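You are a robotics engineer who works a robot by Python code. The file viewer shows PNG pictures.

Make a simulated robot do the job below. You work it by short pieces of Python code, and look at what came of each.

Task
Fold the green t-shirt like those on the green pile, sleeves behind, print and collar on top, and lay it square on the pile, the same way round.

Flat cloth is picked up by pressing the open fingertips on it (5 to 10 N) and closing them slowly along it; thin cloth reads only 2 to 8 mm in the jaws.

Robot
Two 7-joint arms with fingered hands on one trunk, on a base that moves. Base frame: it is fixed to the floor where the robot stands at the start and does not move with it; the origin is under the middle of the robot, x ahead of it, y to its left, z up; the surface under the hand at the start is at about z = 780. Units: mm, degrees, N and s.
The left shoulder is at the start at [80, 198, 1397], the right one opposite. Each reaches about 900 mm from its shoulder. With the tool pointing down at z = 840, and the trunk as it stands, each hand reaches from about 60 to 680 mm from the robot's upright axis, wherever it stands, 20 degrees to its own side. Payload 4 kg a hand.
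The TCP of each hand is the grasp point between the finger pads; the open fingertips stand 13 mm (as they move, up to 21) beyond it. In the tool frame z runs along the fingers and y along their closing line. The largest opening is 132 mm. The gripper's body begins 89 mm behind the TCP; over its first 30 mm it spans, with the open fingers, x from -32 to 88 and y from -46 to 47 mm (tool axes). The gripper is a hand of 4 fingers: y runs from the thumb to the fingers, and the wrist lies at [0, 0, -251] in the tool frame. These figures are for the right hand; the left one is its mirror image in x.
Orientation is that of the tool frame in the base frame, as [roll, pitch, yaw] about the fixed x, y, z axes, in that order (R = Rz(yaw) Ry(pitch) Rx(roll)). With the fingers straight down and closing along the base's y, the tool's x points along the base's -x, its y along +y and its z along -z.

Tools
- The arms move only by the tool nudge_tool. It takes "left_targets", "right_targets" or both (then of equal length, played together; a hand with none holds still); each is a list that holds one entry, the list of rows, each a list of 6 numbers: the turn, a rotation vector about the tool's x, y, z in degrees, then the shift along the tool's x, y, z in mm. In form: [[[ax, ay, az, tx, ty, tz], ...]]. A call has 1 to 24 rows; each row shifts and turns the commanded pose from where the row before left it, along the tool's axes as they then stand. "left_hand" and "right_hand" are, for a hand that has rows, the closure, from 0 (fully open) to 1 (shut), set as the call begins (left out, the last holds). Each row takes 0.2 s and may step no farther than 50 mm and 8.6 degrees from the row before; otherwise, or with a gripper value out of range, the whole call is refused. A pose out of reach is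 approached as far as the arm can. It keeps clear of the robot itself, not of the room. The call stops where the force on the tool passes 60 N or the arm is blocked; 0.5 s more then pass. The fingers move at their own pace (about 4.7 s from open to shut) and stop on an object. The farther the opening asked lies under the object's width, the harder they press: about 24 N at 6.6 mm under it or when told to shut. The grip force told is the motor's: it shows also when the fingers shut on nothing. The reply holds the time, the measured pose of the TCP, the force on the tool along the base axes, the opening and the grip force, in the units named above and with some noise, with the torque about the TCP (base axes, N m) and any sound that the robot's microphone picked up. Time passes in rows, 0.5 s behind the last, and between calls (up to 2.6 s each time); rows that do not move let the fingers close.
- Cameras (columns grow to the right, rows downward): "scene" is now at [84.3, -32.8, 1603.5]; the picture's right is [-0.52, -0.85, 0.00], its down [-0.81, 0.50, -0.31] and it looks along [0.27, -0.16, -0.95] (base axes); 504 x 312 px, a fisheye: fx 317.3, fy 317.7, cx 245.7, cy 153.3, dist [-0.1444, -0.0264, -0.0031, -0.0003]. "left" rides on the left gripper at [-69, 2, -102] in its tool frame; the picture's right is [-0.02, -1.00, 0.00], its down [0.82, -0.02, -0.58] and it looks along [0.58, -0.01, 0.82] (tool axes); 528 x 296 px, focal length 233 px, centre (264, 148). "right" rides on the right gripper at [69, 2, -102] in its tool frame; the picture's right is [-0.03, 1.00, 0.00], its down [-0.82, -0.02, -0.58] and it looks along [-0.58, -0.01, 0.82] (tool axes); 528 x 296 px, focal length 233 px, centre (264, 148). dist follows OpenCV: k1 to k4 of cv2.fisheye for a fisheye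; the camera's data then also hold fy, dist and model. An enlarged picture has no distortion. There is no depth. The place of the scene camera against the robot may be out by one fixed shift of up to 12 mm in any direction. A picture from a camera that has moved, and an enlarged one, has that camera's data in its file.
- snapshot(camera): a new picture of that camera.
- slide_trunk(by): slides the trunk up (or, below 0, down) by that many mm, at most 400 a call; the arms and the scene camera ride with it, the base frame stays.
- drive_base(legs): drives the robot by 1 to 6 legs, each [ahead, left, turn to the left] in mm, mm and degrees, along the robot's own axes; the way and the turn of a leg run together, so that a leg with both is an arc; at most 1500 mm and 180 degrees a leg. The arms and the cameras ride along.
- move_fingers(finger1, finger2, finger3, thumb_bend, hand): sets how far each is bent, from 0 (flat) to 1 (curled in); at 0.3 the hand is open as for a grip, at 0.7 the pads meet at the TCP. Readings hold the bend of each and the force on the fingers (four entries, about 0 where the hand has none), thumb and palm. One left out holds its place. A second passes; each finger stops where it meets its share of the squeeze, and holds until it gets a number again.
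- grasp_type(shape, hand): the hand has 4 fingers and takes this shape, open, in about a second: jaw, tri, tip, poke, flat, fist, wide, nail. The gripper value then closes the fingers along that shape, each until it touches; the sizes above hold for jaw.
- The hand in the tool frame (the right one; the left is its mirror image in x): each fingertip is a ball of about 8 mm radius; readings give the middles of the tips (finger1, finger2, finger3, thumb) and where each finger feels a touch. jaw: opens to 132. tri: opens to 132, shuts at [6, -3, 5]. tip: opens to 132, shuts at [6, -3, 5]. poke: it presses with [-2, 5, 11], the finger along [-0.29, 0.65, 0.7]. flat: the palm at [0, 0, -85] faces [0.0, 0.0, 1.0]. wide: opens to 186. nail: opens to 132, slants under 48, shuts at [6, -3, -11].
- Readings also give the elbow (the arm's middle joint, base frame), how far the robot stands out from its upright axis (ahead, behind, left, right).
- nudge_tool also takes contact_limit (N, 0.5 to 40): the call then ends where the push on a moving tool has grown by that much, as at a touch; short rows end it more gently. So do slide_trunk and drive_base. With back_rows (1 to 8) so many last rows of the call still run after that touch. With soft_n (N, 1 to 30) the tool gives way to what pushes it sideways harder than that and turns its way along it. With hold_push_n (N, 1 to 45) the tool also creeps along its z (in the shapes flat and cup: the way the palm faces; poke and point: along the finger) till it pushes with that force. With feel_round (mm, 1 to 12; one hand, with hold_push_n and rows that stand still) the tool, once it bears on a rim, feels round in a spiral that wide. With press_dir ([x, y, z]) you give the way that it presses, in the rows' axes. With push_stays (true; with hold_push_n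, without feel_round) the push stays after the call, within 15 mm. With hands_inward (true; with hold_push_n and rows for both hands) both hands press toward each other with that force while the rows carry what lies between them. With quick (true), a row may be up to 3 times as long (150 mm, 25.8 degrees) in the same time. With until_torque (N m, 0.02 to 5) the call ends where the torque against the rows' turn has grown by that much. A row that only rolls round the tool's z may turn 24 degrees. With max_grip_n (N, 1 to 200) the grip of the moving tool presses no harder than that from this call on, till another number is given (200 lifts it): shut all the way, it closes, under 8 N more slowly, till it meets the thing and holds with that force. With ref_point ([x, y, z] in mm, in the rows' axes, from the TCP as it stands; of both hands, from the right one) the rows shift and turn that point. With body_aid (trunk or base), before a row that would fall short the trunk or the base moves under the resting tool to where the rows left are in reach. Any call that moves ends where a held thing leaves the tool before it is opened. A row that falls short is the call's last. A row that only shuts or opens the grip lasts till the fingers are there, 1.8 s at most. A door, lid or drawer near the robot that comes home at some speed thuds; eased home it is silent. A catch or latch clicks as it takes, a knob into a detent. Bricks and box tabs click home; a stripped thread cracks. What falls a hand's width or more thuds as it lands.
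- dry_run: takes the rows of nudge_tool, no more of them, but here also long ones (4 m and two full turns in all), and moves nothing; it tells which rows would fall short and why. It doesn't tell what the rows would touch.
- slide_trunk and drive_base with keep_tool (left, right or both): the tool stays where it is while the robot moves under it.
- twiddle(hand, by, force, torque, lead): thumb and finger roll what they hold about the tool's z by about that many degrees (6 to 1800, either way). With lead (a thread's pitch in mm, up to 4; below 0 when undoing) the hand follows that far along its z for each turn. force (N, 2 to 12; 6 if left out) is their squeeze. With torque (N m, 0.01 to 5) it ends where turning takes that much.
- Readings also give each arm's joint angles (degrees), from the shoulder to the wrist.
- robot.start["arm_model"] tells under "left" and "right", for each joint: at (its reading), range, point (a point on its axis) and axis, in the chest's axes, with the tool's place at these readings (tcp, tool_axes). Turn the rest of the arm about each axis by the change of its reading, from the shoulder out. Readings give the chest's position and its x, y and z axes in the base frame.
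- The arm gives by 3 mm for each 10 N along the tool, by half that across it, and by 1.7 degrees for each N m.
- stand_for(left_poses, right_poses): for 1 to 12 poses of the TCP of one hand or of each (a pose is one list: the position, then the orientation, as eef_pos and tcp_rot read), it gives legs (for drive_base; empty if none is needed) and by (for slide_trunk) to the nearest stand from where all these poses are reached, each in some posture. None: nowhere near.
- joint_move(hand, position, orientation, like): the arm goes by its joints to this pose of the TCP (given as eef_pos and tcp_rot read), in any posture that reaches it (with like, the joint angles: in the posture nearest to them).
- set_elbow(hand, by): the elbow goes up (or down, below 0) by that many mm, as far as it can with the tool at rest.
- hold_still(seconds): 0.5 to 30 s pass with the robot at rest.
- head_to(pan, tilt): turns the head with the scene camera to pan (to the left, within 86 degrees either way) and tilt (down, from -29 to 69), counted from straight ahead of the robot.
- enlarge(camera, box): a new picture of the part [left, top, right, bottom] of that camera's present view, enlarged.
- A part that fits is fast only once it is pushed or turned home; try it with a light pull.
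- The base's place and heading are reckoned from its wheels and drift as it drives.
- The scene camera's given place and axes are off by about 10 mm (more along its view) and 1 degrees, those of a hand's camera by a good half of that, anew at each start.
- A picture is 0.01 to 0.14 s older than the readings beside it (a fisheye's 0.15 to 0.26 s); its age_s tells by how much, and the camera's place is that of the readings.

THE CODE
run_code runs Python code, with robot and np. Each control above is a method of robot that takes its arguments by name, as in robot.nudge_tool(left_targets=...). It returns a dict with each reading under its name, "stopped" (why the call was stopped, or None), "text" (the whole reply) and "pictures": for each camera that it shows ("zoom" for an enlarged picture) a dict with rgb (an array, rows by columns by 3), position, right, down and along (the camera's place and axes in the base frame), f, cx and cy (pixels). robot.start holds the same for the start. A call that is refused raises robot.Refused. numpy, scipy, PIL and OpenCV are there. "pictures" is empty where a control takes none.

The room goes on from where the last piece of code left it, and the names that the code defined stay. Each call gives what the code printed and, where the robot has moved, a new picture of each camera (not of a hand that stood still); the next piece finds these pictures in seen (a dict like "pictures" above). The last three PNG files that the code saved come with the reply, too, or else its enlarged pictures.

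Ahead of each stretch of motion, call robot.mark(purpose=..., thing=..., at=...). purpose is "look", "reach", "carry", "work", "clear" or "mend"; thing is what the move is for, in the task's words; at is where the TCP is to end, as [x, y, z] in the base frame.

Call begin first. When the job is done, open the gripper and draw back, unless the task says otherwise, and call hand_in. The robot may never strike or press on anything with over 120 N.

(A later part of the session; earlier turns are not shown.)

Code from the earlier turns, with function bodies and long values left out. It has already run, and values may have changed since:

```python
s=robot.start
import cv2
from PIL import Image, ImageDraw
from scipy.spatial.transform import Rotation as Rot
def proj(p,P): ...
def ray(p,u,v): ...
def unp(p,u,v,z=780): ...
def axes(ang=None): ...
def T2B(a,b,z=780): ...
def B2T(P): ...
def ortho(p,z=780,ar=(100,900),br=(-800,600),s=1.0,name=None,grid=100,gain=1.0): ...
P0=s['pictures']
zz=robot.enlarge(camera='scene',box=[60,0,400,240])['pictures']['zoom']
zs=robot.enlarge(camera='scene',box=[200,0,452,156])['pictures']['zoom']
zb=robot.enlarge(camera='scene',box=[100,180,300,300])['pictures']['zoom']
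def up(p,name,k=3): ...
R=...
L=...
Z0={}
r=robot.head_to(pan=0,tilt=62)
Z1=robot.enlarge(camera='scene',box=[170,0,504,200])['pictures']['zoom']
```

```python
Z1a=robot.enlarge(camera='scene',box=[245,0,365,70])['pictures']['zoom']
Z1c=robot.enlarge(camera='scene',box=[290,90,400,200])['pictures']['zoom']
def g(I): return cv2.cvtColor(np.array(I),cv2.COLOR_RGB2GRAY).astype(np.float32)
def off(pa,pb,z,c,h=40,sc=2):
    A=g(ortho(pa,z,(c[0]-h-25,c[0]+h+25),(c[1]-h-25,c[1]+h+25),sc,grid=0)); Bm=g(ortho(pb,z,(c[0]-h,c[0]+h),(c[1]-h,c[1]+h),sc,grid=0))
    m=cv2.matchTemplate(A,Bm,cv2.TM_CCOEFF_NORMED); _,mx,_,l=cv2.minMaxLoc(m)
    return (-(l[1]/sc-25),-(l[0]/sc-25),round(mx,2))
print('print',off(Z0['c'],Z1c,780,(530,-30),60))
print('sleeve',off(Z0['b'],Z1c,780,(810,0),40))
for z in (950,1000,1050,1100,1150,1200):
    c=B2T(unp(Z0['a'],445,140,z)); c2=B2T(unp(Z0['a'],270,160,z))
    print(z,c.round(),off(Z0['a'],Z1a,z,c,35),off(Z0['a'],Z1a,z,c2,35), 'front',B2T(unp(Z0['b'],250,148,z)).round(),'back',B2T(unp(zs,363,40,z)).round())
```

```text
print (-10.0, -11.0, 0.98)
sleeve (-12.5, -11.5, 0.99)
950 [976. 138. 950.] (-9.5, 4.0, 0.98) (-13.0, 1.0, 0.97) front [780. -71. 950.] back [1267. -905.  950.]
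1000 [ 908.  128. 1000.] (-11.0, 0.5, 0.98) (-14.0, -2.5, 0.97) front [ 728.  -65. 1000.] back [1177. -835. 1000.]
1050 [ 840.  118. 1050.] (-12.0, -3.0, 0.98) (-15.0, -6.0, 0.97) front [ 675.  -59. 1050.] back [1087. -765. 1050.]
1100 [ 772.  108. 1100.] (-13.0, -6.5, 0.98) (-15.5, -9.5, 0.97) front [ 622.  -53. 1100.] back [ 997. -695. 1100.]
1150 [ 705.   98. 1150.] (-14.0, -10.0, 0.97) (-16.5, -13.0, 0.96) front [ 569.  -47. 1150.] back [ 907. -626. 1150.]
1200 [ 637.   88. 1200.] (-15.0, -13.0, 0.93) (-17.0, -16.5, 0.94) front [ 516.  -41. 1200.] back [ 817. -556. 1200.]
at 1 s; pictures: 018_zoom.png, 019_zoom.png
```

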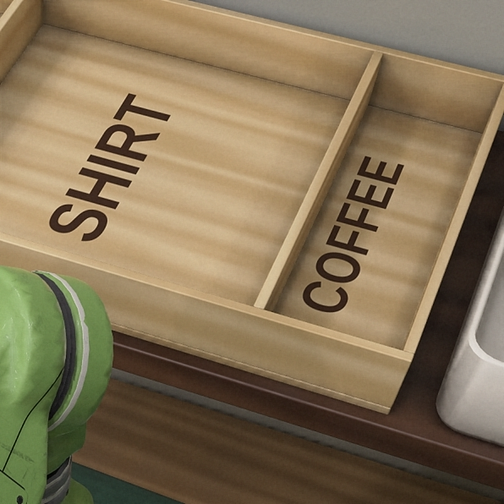

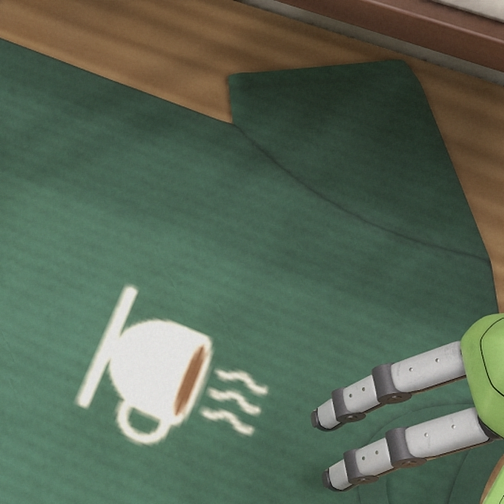

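```python
from scipy.optimize import least_squares
Z1s=robot.enlarge(camera='scene',box=[420,60,504,200])['pictures']['zoom']
Z1p=robot.enlarge(camera='scene',box=[400,140,490,240])['pictures']['zoom']
Z1n=robot.enlarge(camera='scene',box=[260,140,400,310])['pictures']['zoom']
up(Z1s,'a.png',2);up(Z1p,'b.png',2);up(Z1n,'c.png',2)
```

```text
at 1 s; pictures: a.png, b.png, c.png
```

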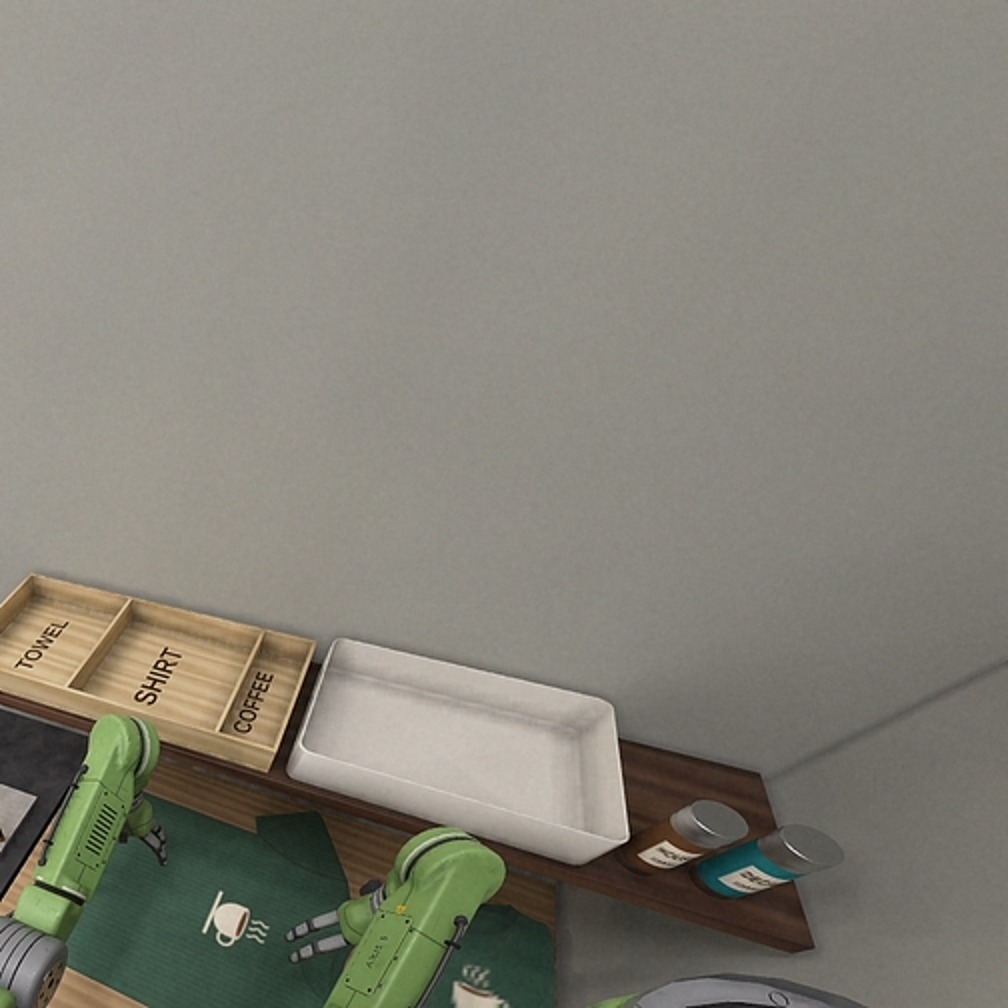

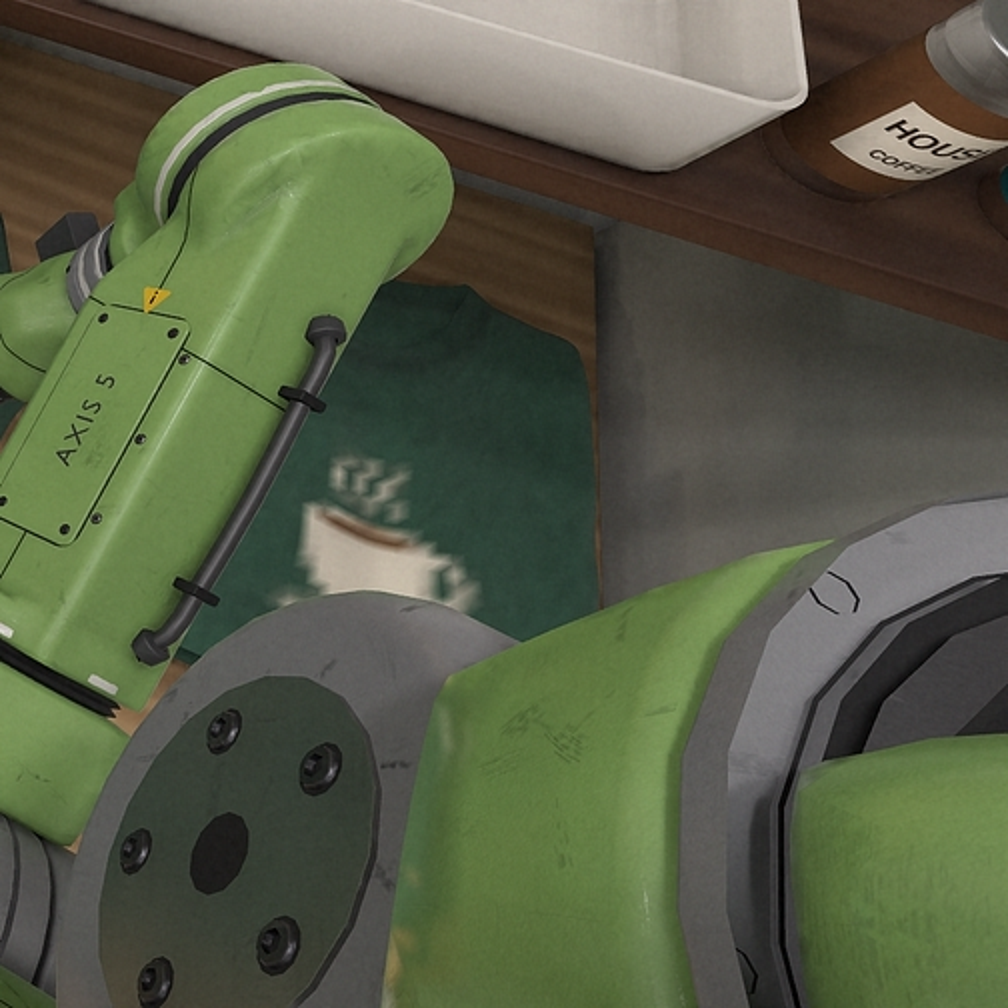

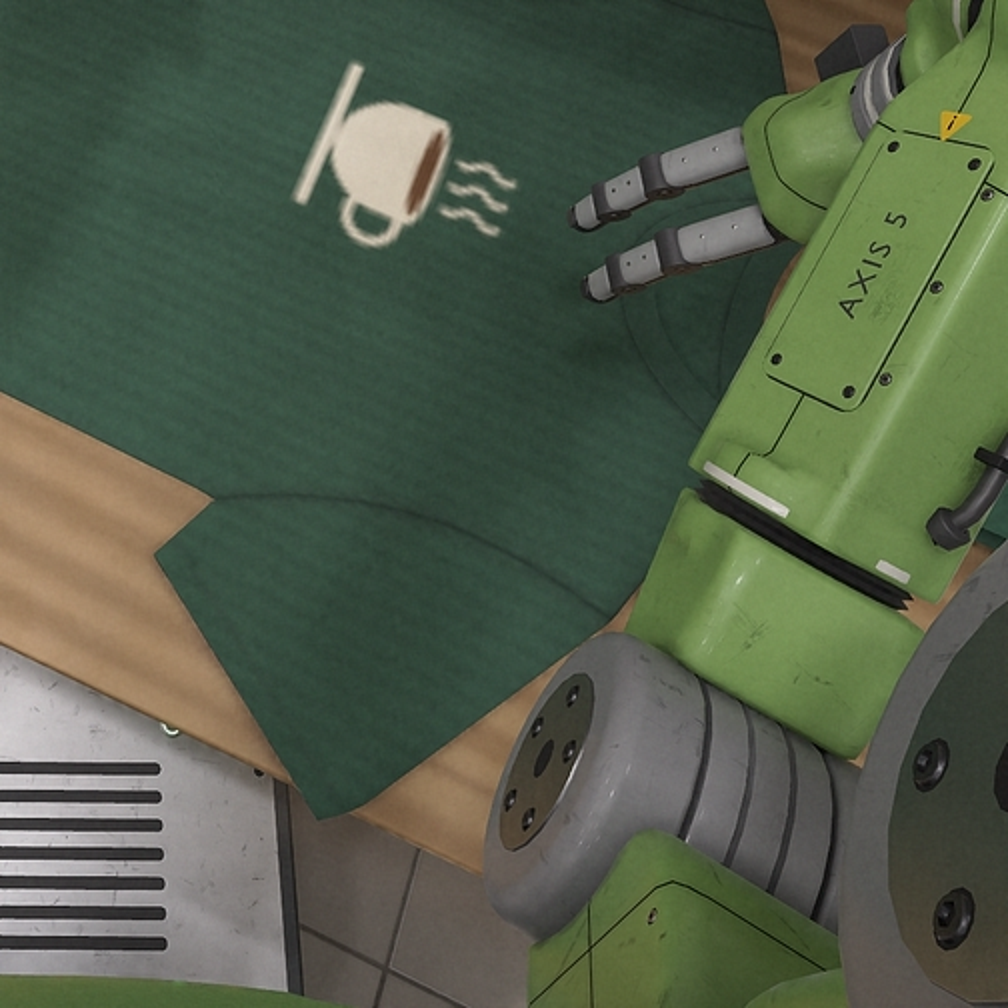

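```python
def Rc(p): return np.array([p['right'],p['down'],p['along']]).T
def cor(p,e):
    R_=Rc(p); Rn=R_@Rot.from_rotvec(np.radians(e[:3])).as_matrix(); q=dict(p)
    q['position']=np.array(p['position'])+R_@e[3:6]+(e[6:9] if len(e)>6 else 0)
    q['right'],q['down'],q['along']=Rn.T; return q
OBS=[] # (z or None, [(cam,pic,uv),...], init)
def add(z,known,lst,c,h=30):
    # lst of (cam,pic); c = centre in first picture's ortho
    o=[(lst[0][0],lst[0][1],proj(lst[0][1],T2B(c[0],c[1],z)))]
    for cam,p in lst[1:]:
        da,db,sc=off(p,lst[0][1],z,c,h,4)
        print(c,cam,da,db,sc)
        if sc>0.8: o.append((cam,p,proj(p,T2B(c[0]+da,c[1]+db,z))))
    if len(o)>1: OBS.append((z if known else None,o,T2B(c[0],c[1],z)))
zr=robot.enlarge(camera='right',box=[240,80,440,260])['pictures']['zoom']
add(782,1,[('s',Z0['c']),('s',Z1n),('r',P0['right']),('l',P0['left'])],(570,5),25)
add(782,1,[('s',Z0['c']),('s',Z1n),('r',P0['right'])],(490,-10),25)
add(782,1,[('s',Z0['c']),('s',Z1n),('r',P0['right'])],(535,-85),25)
add(782,1,[('s',Z0['c']),('s',Z1n),('l',P0['left'])],(260,5),35)
add(782,1,[('s',Z0['b']),('s',Z1c),('r',P0['right'])],(805,0),35)
add(782,1,[('s',Z0['b']),('s',Z1c),('r',P0['right'])],(885,-120),25)
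n0=len(OBS)
for uv in [(445,170),(445,90),(270,185),(270,105),(410,195),(165,60)]:
    c=B2T(unp(Z0['a'],*uv,1100))[:2].round(); add(1100,0,[('s',Z0['a']),('s',Z1a)],c,20)
```

```text
(570, 5) s 10.5 11.5 1.0
(570, 5) r 4.0 16.5 0.94
(570, 5) l -1.5 18.5 0.99
(490, -10) s 9.75 11.5 1.0
(490, -10) r -1.0 16.25 0.95
(535, -85) s 9.75 11.25 1.0
(535, -85) r -0.0 13.75 0.93
(260, 5) s 9.0 11.5 0.99
(260, 5) l -4.75 17.0 0.95
(805, 0) s 12.5 11.25 0.99
(805, 0) r 5.75 10.75 0.94
(885, -120) s 12.5 10.75 0.86
(885, -120) r 4.75 10.0 0.77
[731. 109.] s 12.25 6.25 0.97
[845. 107.] s 14.75 6.5 0.97
[727. 284.] s 15.25 9.5 0.97
[840. 291.] s 17.75 10.0 0.97
[701. 144.] s 10.5 3.25 0.98
[920. 409.] s 22.5 13.25 0.97
at 1 s; pictures: 023_zoom.png
```

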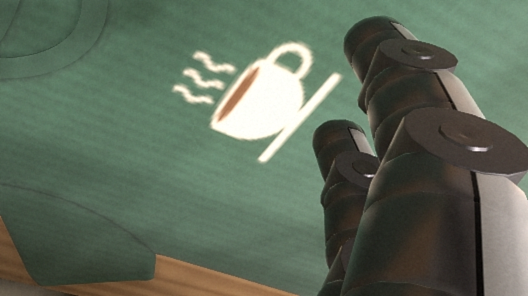

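```python
def solve(OBS,verbose=True):
    n=len(OBS)
    x0=np.concatenate([np.zeros(21),np.concatenate([o[2] for o in OBS])])
    def res(x):
        E={'s':x[:9],'r':x[9:15],'l':x[15:21]}; X=x[21:].reshape(-1,3); out=[]
        out+=list(x[:3]/0.7)+list(x[3:6]/np.array([6,6,10]))+list(x[6:9]/6)
        for k in (9,15): out+=list(x[k:k+3]/0.4)+list(x[k+3:k+6]/np.array([3.5,3.5,5]))
        for (z,o,_),P in zip(OBS,X):
            if z is not None: out.append((P[2]-z)/3)
            for cam,p,uv in o:
                out+=list((proj(cor(p,E[cam]),P)-uv)/p['f']/(0.0007 if cam=='s' else 0.003))
        return np.array(out)
    r=least_squares(res,x0,loss='soft_l1')
    if verbose: print('cost',r.cost,'\n',r.x[:9].round(2),'\n',r.x[9:15].round(2),'\n',r.x[15:21].round(2))
    return {'s':r.x[:9],'r':r.x[9:15],'l':r.x[15:21]},r.x[21:].reshape(-1,3)
E,X=solve(OBS); print(B2T(X).round())
zs_=X[n0:,2].mean()
for z in (zs_-5,):
    print('front',[B2T(unp(cor(Z0['b'],E['s']),u,v,z)).round() for u,v in [(5,165),(250,139),(470,112)]],B2T(unp(cor(zs,E['s']),428,160,z)).round(),'back',B2T(unp(cor(zs,E['s']),363,40,z)).round())
```

```text
cost 6.383441361354439 
 [ -0.77  -0.67   0.21  -2.4   -1.1  -21.77   3.54  -1.05   3.05] 
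 [ 0.05  0.19 -0.4   0.82 -1.59  2.44] 
 [-0.06  0.03  0.14  0.45  1.3  -1.82]
[[ 569.   20.  782.]
 [ 486.    5.  783.]
 [ 532.  -72.  783.]
 [ 252.   19.  782.]
 [ 808.   15.  779.]
 [ 885. -107.  782.]
 [ 684.  113. 1149.]
 [ 800.  112. 1141.]
 [ 694.  283. 1140.]
 [ 808.  292. 1136.]
 [ 611.  135. 1188.]
 [ 897.  412. 1129.]]
front [array([ 591.,  114., 1142.]), array([ 595.,  -41., 1142.]), array([ 602., -183., 1142.])] [ 619. -642. 1142.] back [ 923. -634. 1142.]
at 1 s; pictures: none, as the robot has not moved
```

```python
robot.mark(purpose='reach',thing='green t-shirt',at=[440,-128,979])
r=robot.drive_base(legs=[[-30,85,-8],[-4,16,-18.3]])
print(r['text'])
```

```text
time_s: 4.2
left_eef_pos: [440.3, -138.7, 978.6]
left_tcp_rot: [179.9, -0.1, 152.8]
left_ft_force: [0.1, 0.8, -0.9]
left_torque: [-0.09, -0.01, -0.12]
left_gripper_width: 132.0
left_grasp_force: 0.1
left_shape: jaw
left_bend: [0.3, 0.3, 0.3, 0.3]
left_finger forces: [0.1, 0.1, 0.1, 0.1, 0.0, 0.0]
left_fingertips: [[-18.7, 74.0, 5.2], [17.9, 73.3, 4.5], [18.8, -73.5, 4.9], [-17.7, -74.5, 4.8]]
left_joint angles: [-24.1, 7.2, 50.3, 50.6, 127.1, 138.5, -118.8]
left_elbow: [250.0, 98.0, 1171.0]
right_eef_pos: [116.2, -370.0, 977.9]
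right_tcp_rot: [179.8, -0.1, 152.9]
right_ft_force: [-1.4, 0.6, -0.9]
right_torque: [-0.14, -0.12, -0.07]
right_gripper_width: 132.0
right_grasp_force: 0.2
right_shape: jaw
right_bend: [0.3, 0.3, 0.3, 0.3]
right_finger forces: [0.0, 0.0, 0.0, 0.0, 0.1, 0.0]
right_fingertips: [[18.1, 73.7, 4.7], [-17.9, 73.8, 5.3], [-17.5, -73.0, 5.0], [18.0, -73.6, 5.5]]
right_joint angles: [31.2, -38.9, 68.6, 84.6, 116.7, 151.9, -4.5]
right_elbow: [-39.0, -119.0, 1138.0]
trunk travel left (down, up): [-807.0, 33.0]
robot x, y, heading: [-26.4, 97.8, -26.8]
stands out: [620.0, 280.0, 290.0, 440.0]
chest position: [-22.9, 97.9, 1397.0]
chest axes: [[0.8898, -0.4563, -0.0022], [0.4563, 0.8898, 0.0012], [0.0014, -0.002, 1.0]]
head pan, tilt: [0.0, 62.1]
at 4 s; pictures: scene, right, left
```

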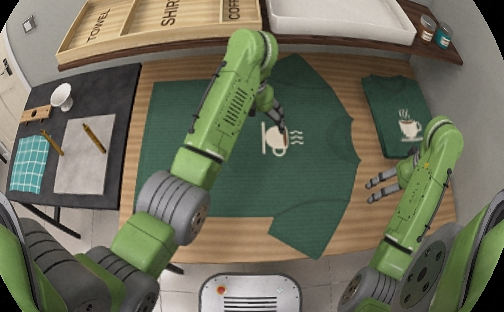

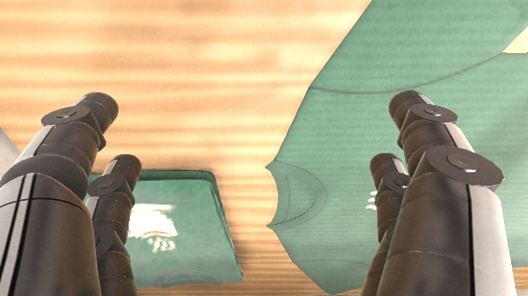

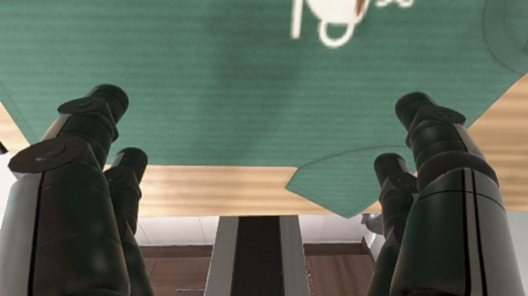

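```python
S2=dict(seen); st=r
Z2=robot.enlarge(camera='scene',box=[120,40,470,270])['pictures']['zoom']
Z2p=robot.enlarge(camera='scene',box=[350,60,450,175])['pictures']['zoom']
R2p=robot.enlarge(camera='right',box=[70,150,290,296])['pictures']['zoom']
ortho(cor(Z2,E['s']),name='o_scene.png',ar=(100,1000))
up(Z2p,'a.png',2);up(R2p,'b.png',3)
```

```text
at 4 s; pictures: o_scene.png, a.png, b.png
```

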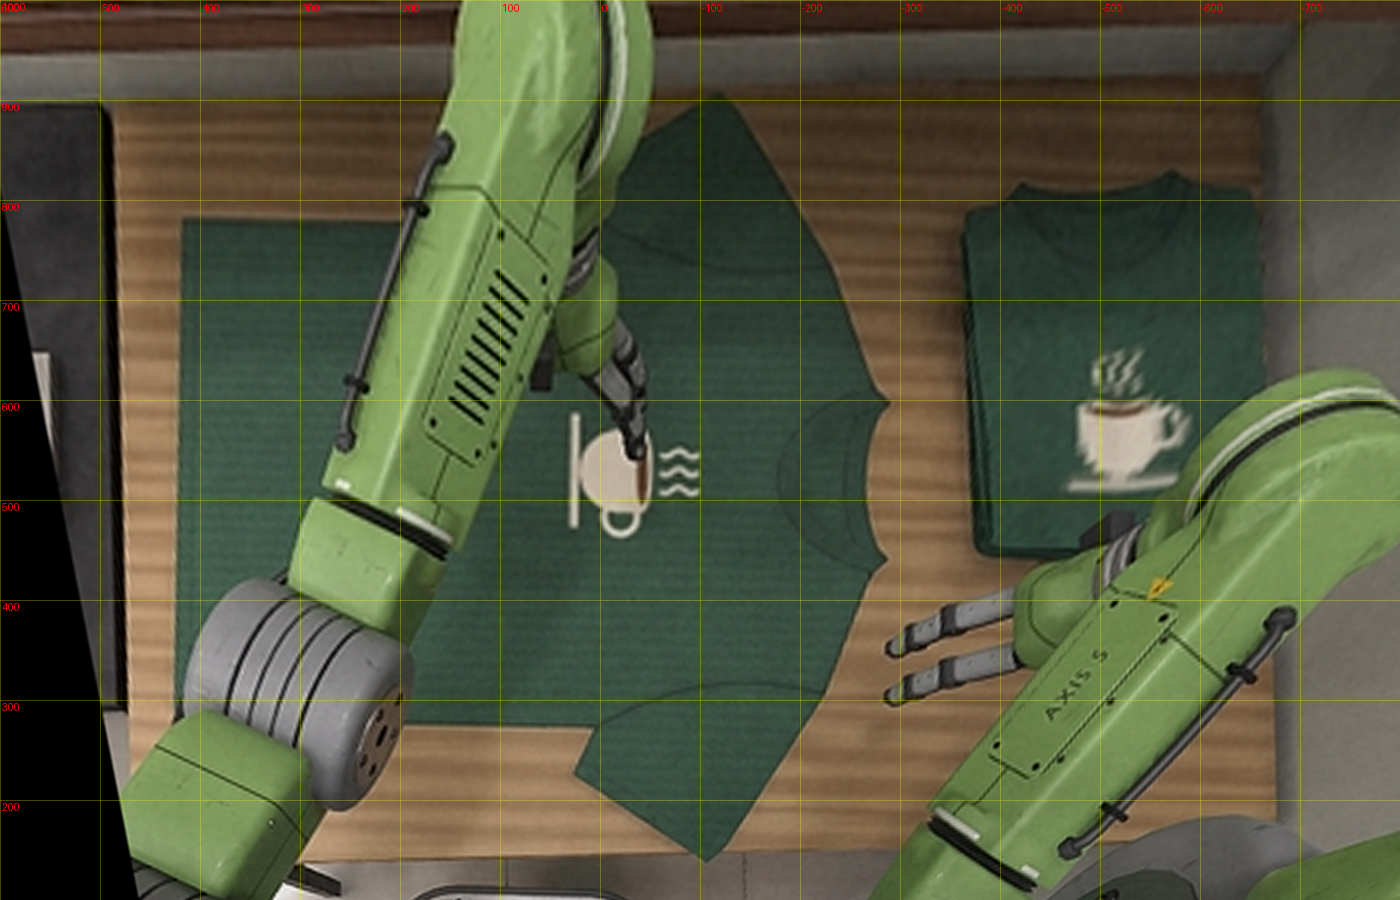

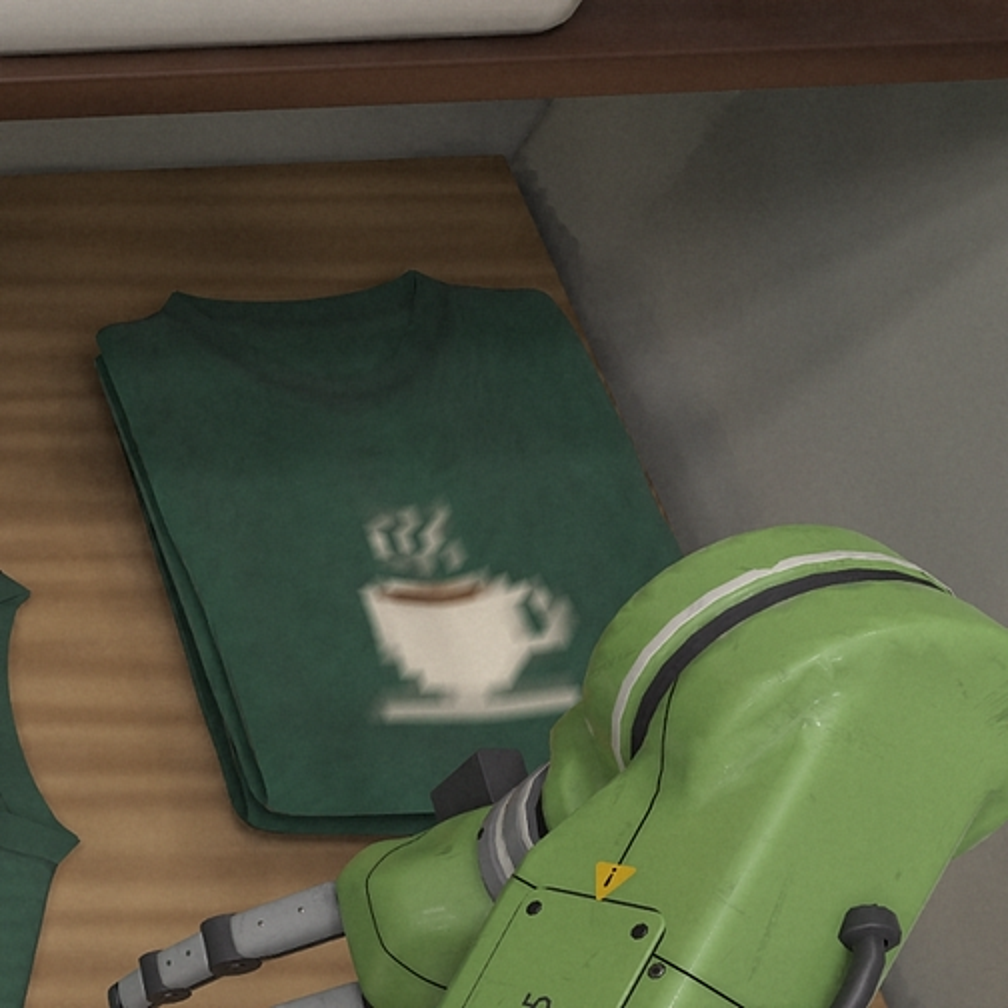

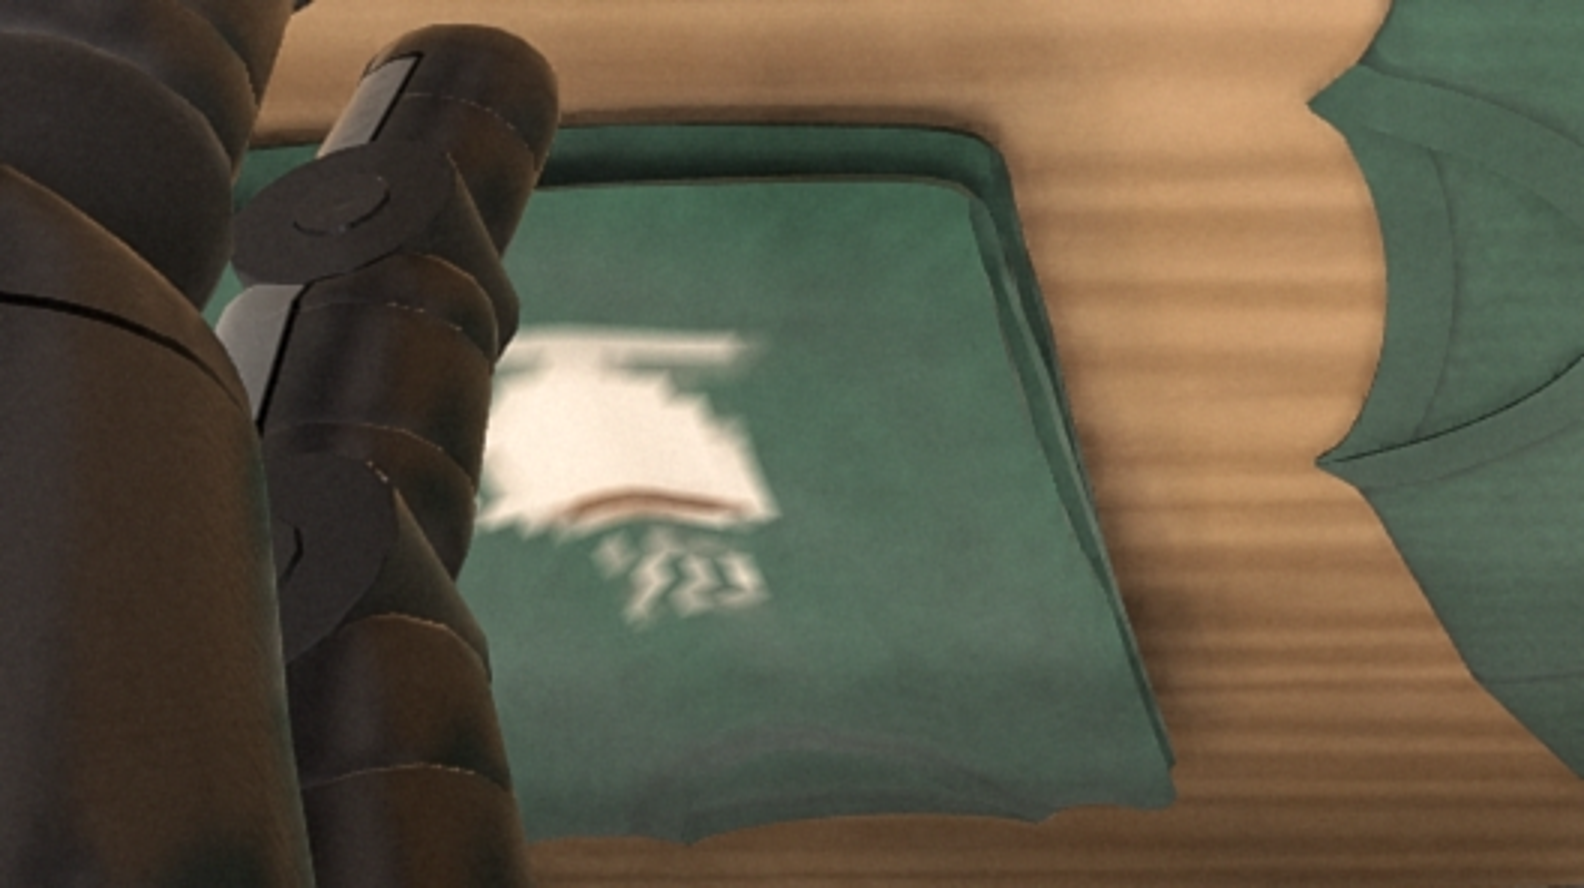

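```python
def tri(lst):
    A_=np.zeros((3,3));b_=np.zeros(3)
    for p,u,v in lst:
        d=ray(p,u,v);M=np.eye(3)-np.outer(d,d);A_+=M;b_+=M@np.array(p['position'])
    P=np.linalg.solve(A_,b_)
    return P,[round(float(np.linalg.norm(np.cross(P-p['position'],ray(p,u,v)))),1) for p,u,v in lst]
sp=cor(Z2p,E['s']); rp=cor(R2p,E['r'])
for k,(a,b) in {'neckL':((176,292),(1042,821)),'neckR':((414,270),(690,843)),'shL':((98,333),(1174,800)),'nearL':((268,810),(965,188)),'saucer':((380,712),(752,345)),'cuprim':((362,588),(777,515)),'s_near':((78,842),(1310,103)),'s_far':((27,594),(1317,462))}.items():
    P,e=tri([(sp,a[0]/2,a[1]/2),(rp,b[0]/3,b[1]/3)]); print(k,B2T(P).round(),e)
ortho(sp,z=812,ar=(400,900),br=(-250,-700)[::-1],s=2,name='a.png',grid=50)
ortho(rp,z=812,ar=(400,900),br=(-700,-250),s=2,name='b.png',grid=50)
Z2s=robot.enlarge(camera='scene',box=[360,10,480,100])['pictures']['zoom']; up(Z2s,'c.png',2)
```

```text
neckL [ 792. -406.  806.] [1.3, 1.3]
neckR [ 806. -553.  806.] [1.7, 1.7]
shL [ 752. -348.  817.] [0.5, 0.5]
nearL [ 438. -371.  817.] [0.2, 0.2]
saucer [ 491. -440.  820.] [1.7, 1.7]
cuprim [ 570. -453.  818.] [1.2, 1.2]
s_near [ 436. -284.  789.] [0.8, 0.8]
s_far [ 592. -287.  785.] [0.6, 0.6]
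at 4 s; pictures: a.png, b.png, c.png
```

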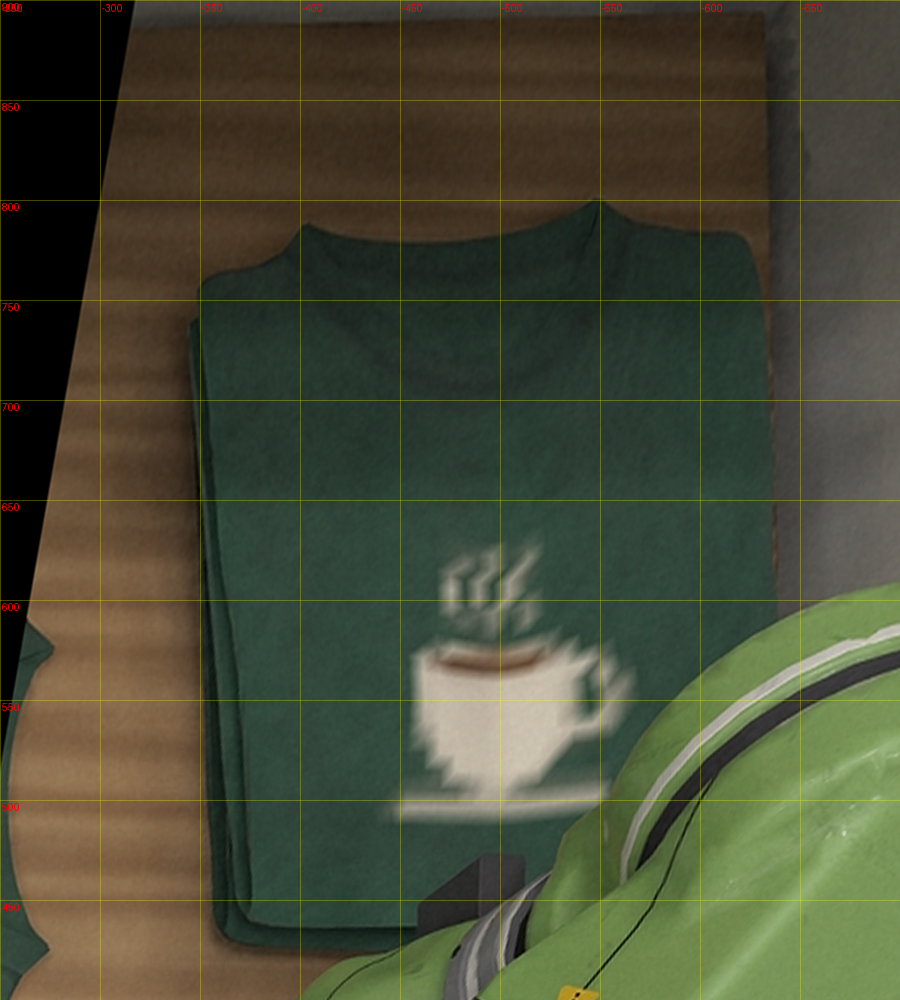

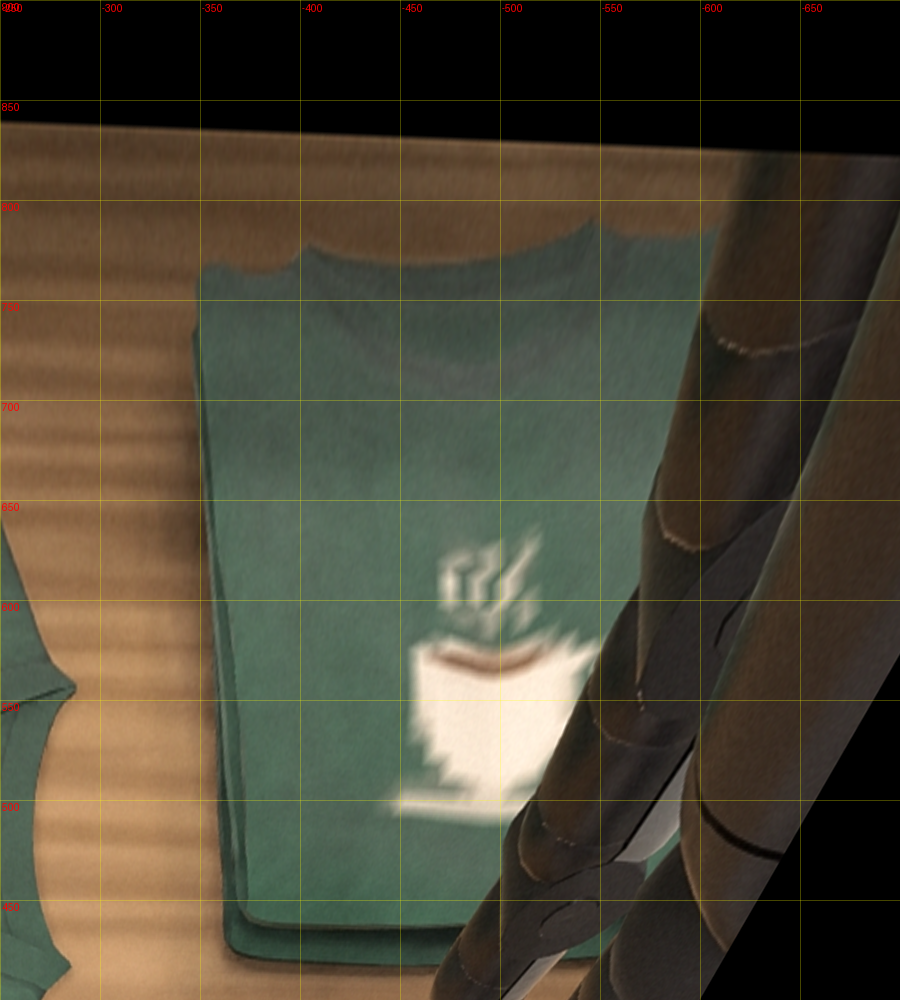

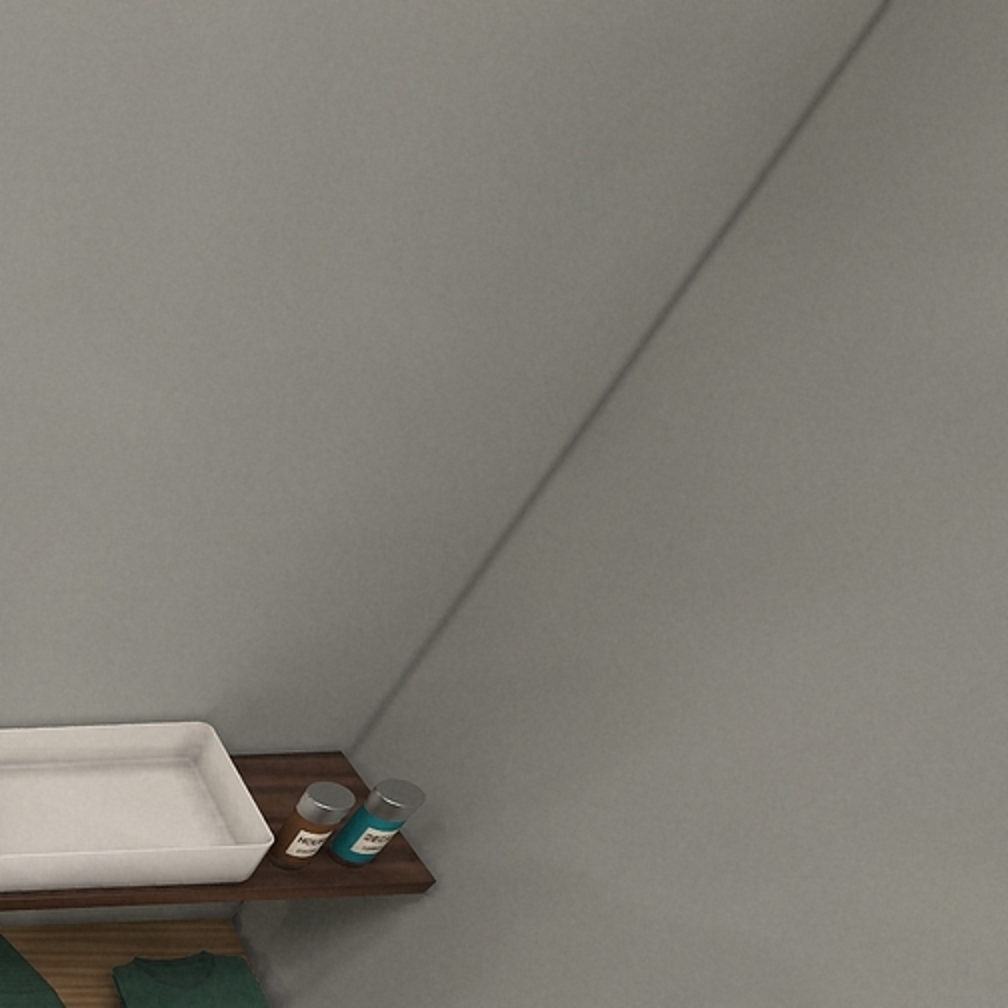

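```python
c_=lambda p:cor(p,E['s'])
for k,l in {'front':[(c_(zs),428,160),(c_(Z1s),406.5,472.5),(c_(Z2s),218,440)],'back':[(c_(zs),363,40),(c_(Z1s),381,386),(c_(Z2s),170.5,376)]}.items():
    P,e=tri(l);print(k,B2T(P).round(),e)
Z2a=robot.enlarge(camera='scene',box=[130,0,250,55])['pictures']['zoom']
for z in (1100,1120,1140,1160):
    c=B2T(unp(c_(Z0['a']),270,160,z)); print(z,off(c_(Z2a),c_(Z0['a']),z,c,30))
ortho(c_(Z2),z=1130,ar=(400,800),br=(-700,500),name='a.png')
AM=s['arm_model']
def fk(h,q,pts=False):
    m=AM[h];R_=np.eye(3);t=np.zeros(3);P=[]
    for i in range(7):
        p=np.array(m['point'][i]);P.append(R_@p+t)
        ax=np.array(m['axis'][i]);ax=ax/np.linalg.norm(ax)
        Ri=Rot.from_rotvec(ax*np.radians(q[i]-m['at'][i])).as_matrix()
        t=t+R_@(p-Ri@p);R_=R_@Ri
    tcp=R_@np.array(m['tcp'])+t; Rt=R_@np.array(m['tool_axes']).T
    return (tcp,Rt,np.array(P)) if pts else (tcp,Rt)
def chest(st): return np.array(st['chest position']),np.array(st['chest axes']).T
for h in('left','right'):
    c,Rch=chest(st);p,R_,P=fk(h,st[h+'_joint angles'],1);print(c+Rch@p,st[h+'_eef_pos'],Rot.from_matrix(Rch@R_).as_euler('xyz',degrees=True).round(1));print(B2T(c+P@Rch.T).round())
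```

```text
front [ 647. -681. 1115.] [2.6, 5.1, 7.5]
back [ 870. -595. 1172.] [1.4, 6.8, 8.1]
1100 (1.5, -13.5, 0.99)
1120 (-0.0, -10.0, 0.99)
1140 (-1.5, -7.0, 0.99)
1160 (-3.0, -3.5, 0.98)
[ 439.19080446 -137.16518888  979.66246121] [440.3, -138.7, 978.6] [179.9  -0.  152.8]
[[  18.  275. 1497.]
 [  18.  275. 1397.]
 [  37.  266. 1231.]
 [ 183.  197. 1171.]
 [ 277.  153. 1167.]
 [ 455.   69. 1231.]
 [ 455.   69. 1161.]]
[ 115.31907111 -368.88052389  979.43435844] [116.2, -370.0, 977.9] [179.9   0.  152.8]
[[  10. -120. 1497.]
 [  10. -120. 1397.]
 [ -79.  -63. 1266.]
 [  18. -125. 1138.]
 [ 105. -180. 1146.]
 [ 265. -281. 1231.]
 [ 265. -281. 1161.]]
at 4 s; pictures: a.png
```

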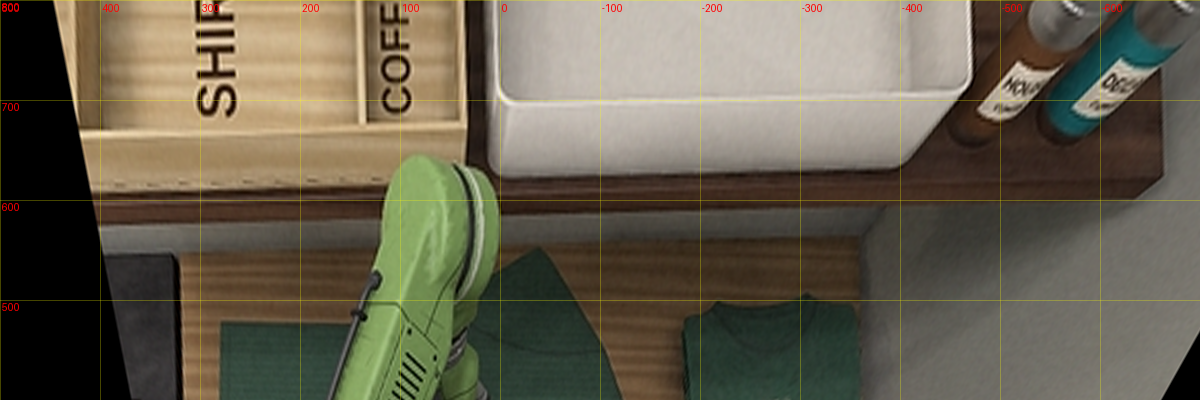

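```python
ANG=np.radians(-26.9)
I1=ortho(c_(Z2),z=783,ar=(100,950),br=(-400,500),s=1.4,name='a.png',grid=50)
I2=ortho(cor(S2['left'],E['l']),z=783,ar=(100,650),br=(-400,500),s=1.4,name='b.png',grid=50)
I3=ortho(cor(S2['right'],E['r']),z=783,ar=(100,850),br=(-400,300),s=1.4,name='c.png',grid=50)
from scipy.spatial.transform import Slerp
def pose(st,h): return np.array(st[h+'_eef_pos'],float),Rot.from_euler('xyz',st[h+'_tcp_rot'],degrees=True)
def ori(yaw=0,tilt=0,tdir=0):
    # yaw 0: tool x=-A, y=+B. tilt: fingers lean toward direction tdir (deg from +A, CCW)
    A,B=axes(); R0=Rot.from_matrix(np.array([-A,B,[0,0,-1]]).T); R1=Rot.from_rotvec([0,0,np.radians(yaw)])*R0
    d=np.cos(np.radians(tdir))*A+np.sin(np.radians(tdir))*B
    return Rot.from_rotvec(np.cross(d,[0,0,1])*np.radians(tilt))*R1
def rows(p0,R0,poses):
    out=[]
    for p,R_ in poses:
        rv=np.degrees((R0.inv()*R_).as_rotvec()); t=R0.inv().apply(p-p0)
        out.append([float(round(x,3)) for x in list(rv)+list(t)]); p0,R0=p,R_
    return out
def seg(a,b,n,ease=False):
    S=Slerp([0,1],Rot.concatenate([a[1],b[1]])); o=[]
    for i in range(1,n+1):
        t=i/n
        if ease: t=0.5*t+0.5*(3*t*t-2*t**3)
        o.append((a[0]+(b[0]-a[0])*t,S(t)))
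    return o
def W(a,b,z,R_): return (T2B(a,b,z),R_)
def show(r):
    print('t',r.get('time_s'),'stopped',r['stopped'])
    for h in('left','right'):
        print(h,B2T(np.array(r[h+'_eef_pos'])).round(1),r[h+'_tcp_rot'],'F',r[h+'_ft_force'],'w',r[h+'_gripper_width'],'g',r[h+'_grasp_force'],'ff',r[h+'_finger forces'],'q',r[h+'_joint angles'])
    ex=[l for l in r['text'].split('\n') if not l.startswith(('left_','right_','time_s','chest','stands','head','robot x','trunk'))]
    if ex: print(ex)
    print('chest',B2T(np.array(r['chest position'])).round(),r['robot x, y, heading'])
def go(L=None,R=None,dry=False,**kw):
    global st
    a={}
    if L: a['left_targets']=[rows(*pose(st,'left'),L)]
    if R: a['right_targets']=[rows(*pose(st,'right'),R)]
    if dry:
        r=robot.dry_run(**a); print(r['text']); return r
    r=robot.nudge_tool(**a,**kw); st=r; show(r); return r
print(ori(0,30).apply([0,0,1])@axes()[0])
O=ori(90)
pl=lambda b:[W(385,b,835,O),W(385,b,797,O),W(440,b,910,O),W(495,b,1020,O),W(370,b,900,O),W(245,b,800,O)]
go(pl(385),pl(-208),dry=True);
```

```text
0.4999999999999999
every row is in reach
left fingertips at the last pose, as now bent (base frame): [[334.0, 283.0, 795.0], [318.0, 251.0, 795.0], [450.0, 184.0, 795.0], [466.0, 216.0, 795.0]]
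right fingertips at the last pose, as now bent (base frame): [[50.0, -278.0, 796.0], [66.0, -246.0, 796.0], [198.0, -313.0, 796.0], [182.0, -345.0, 796.0]]
at 4 s; pictures: scene, a.png, b.png, c.png
```

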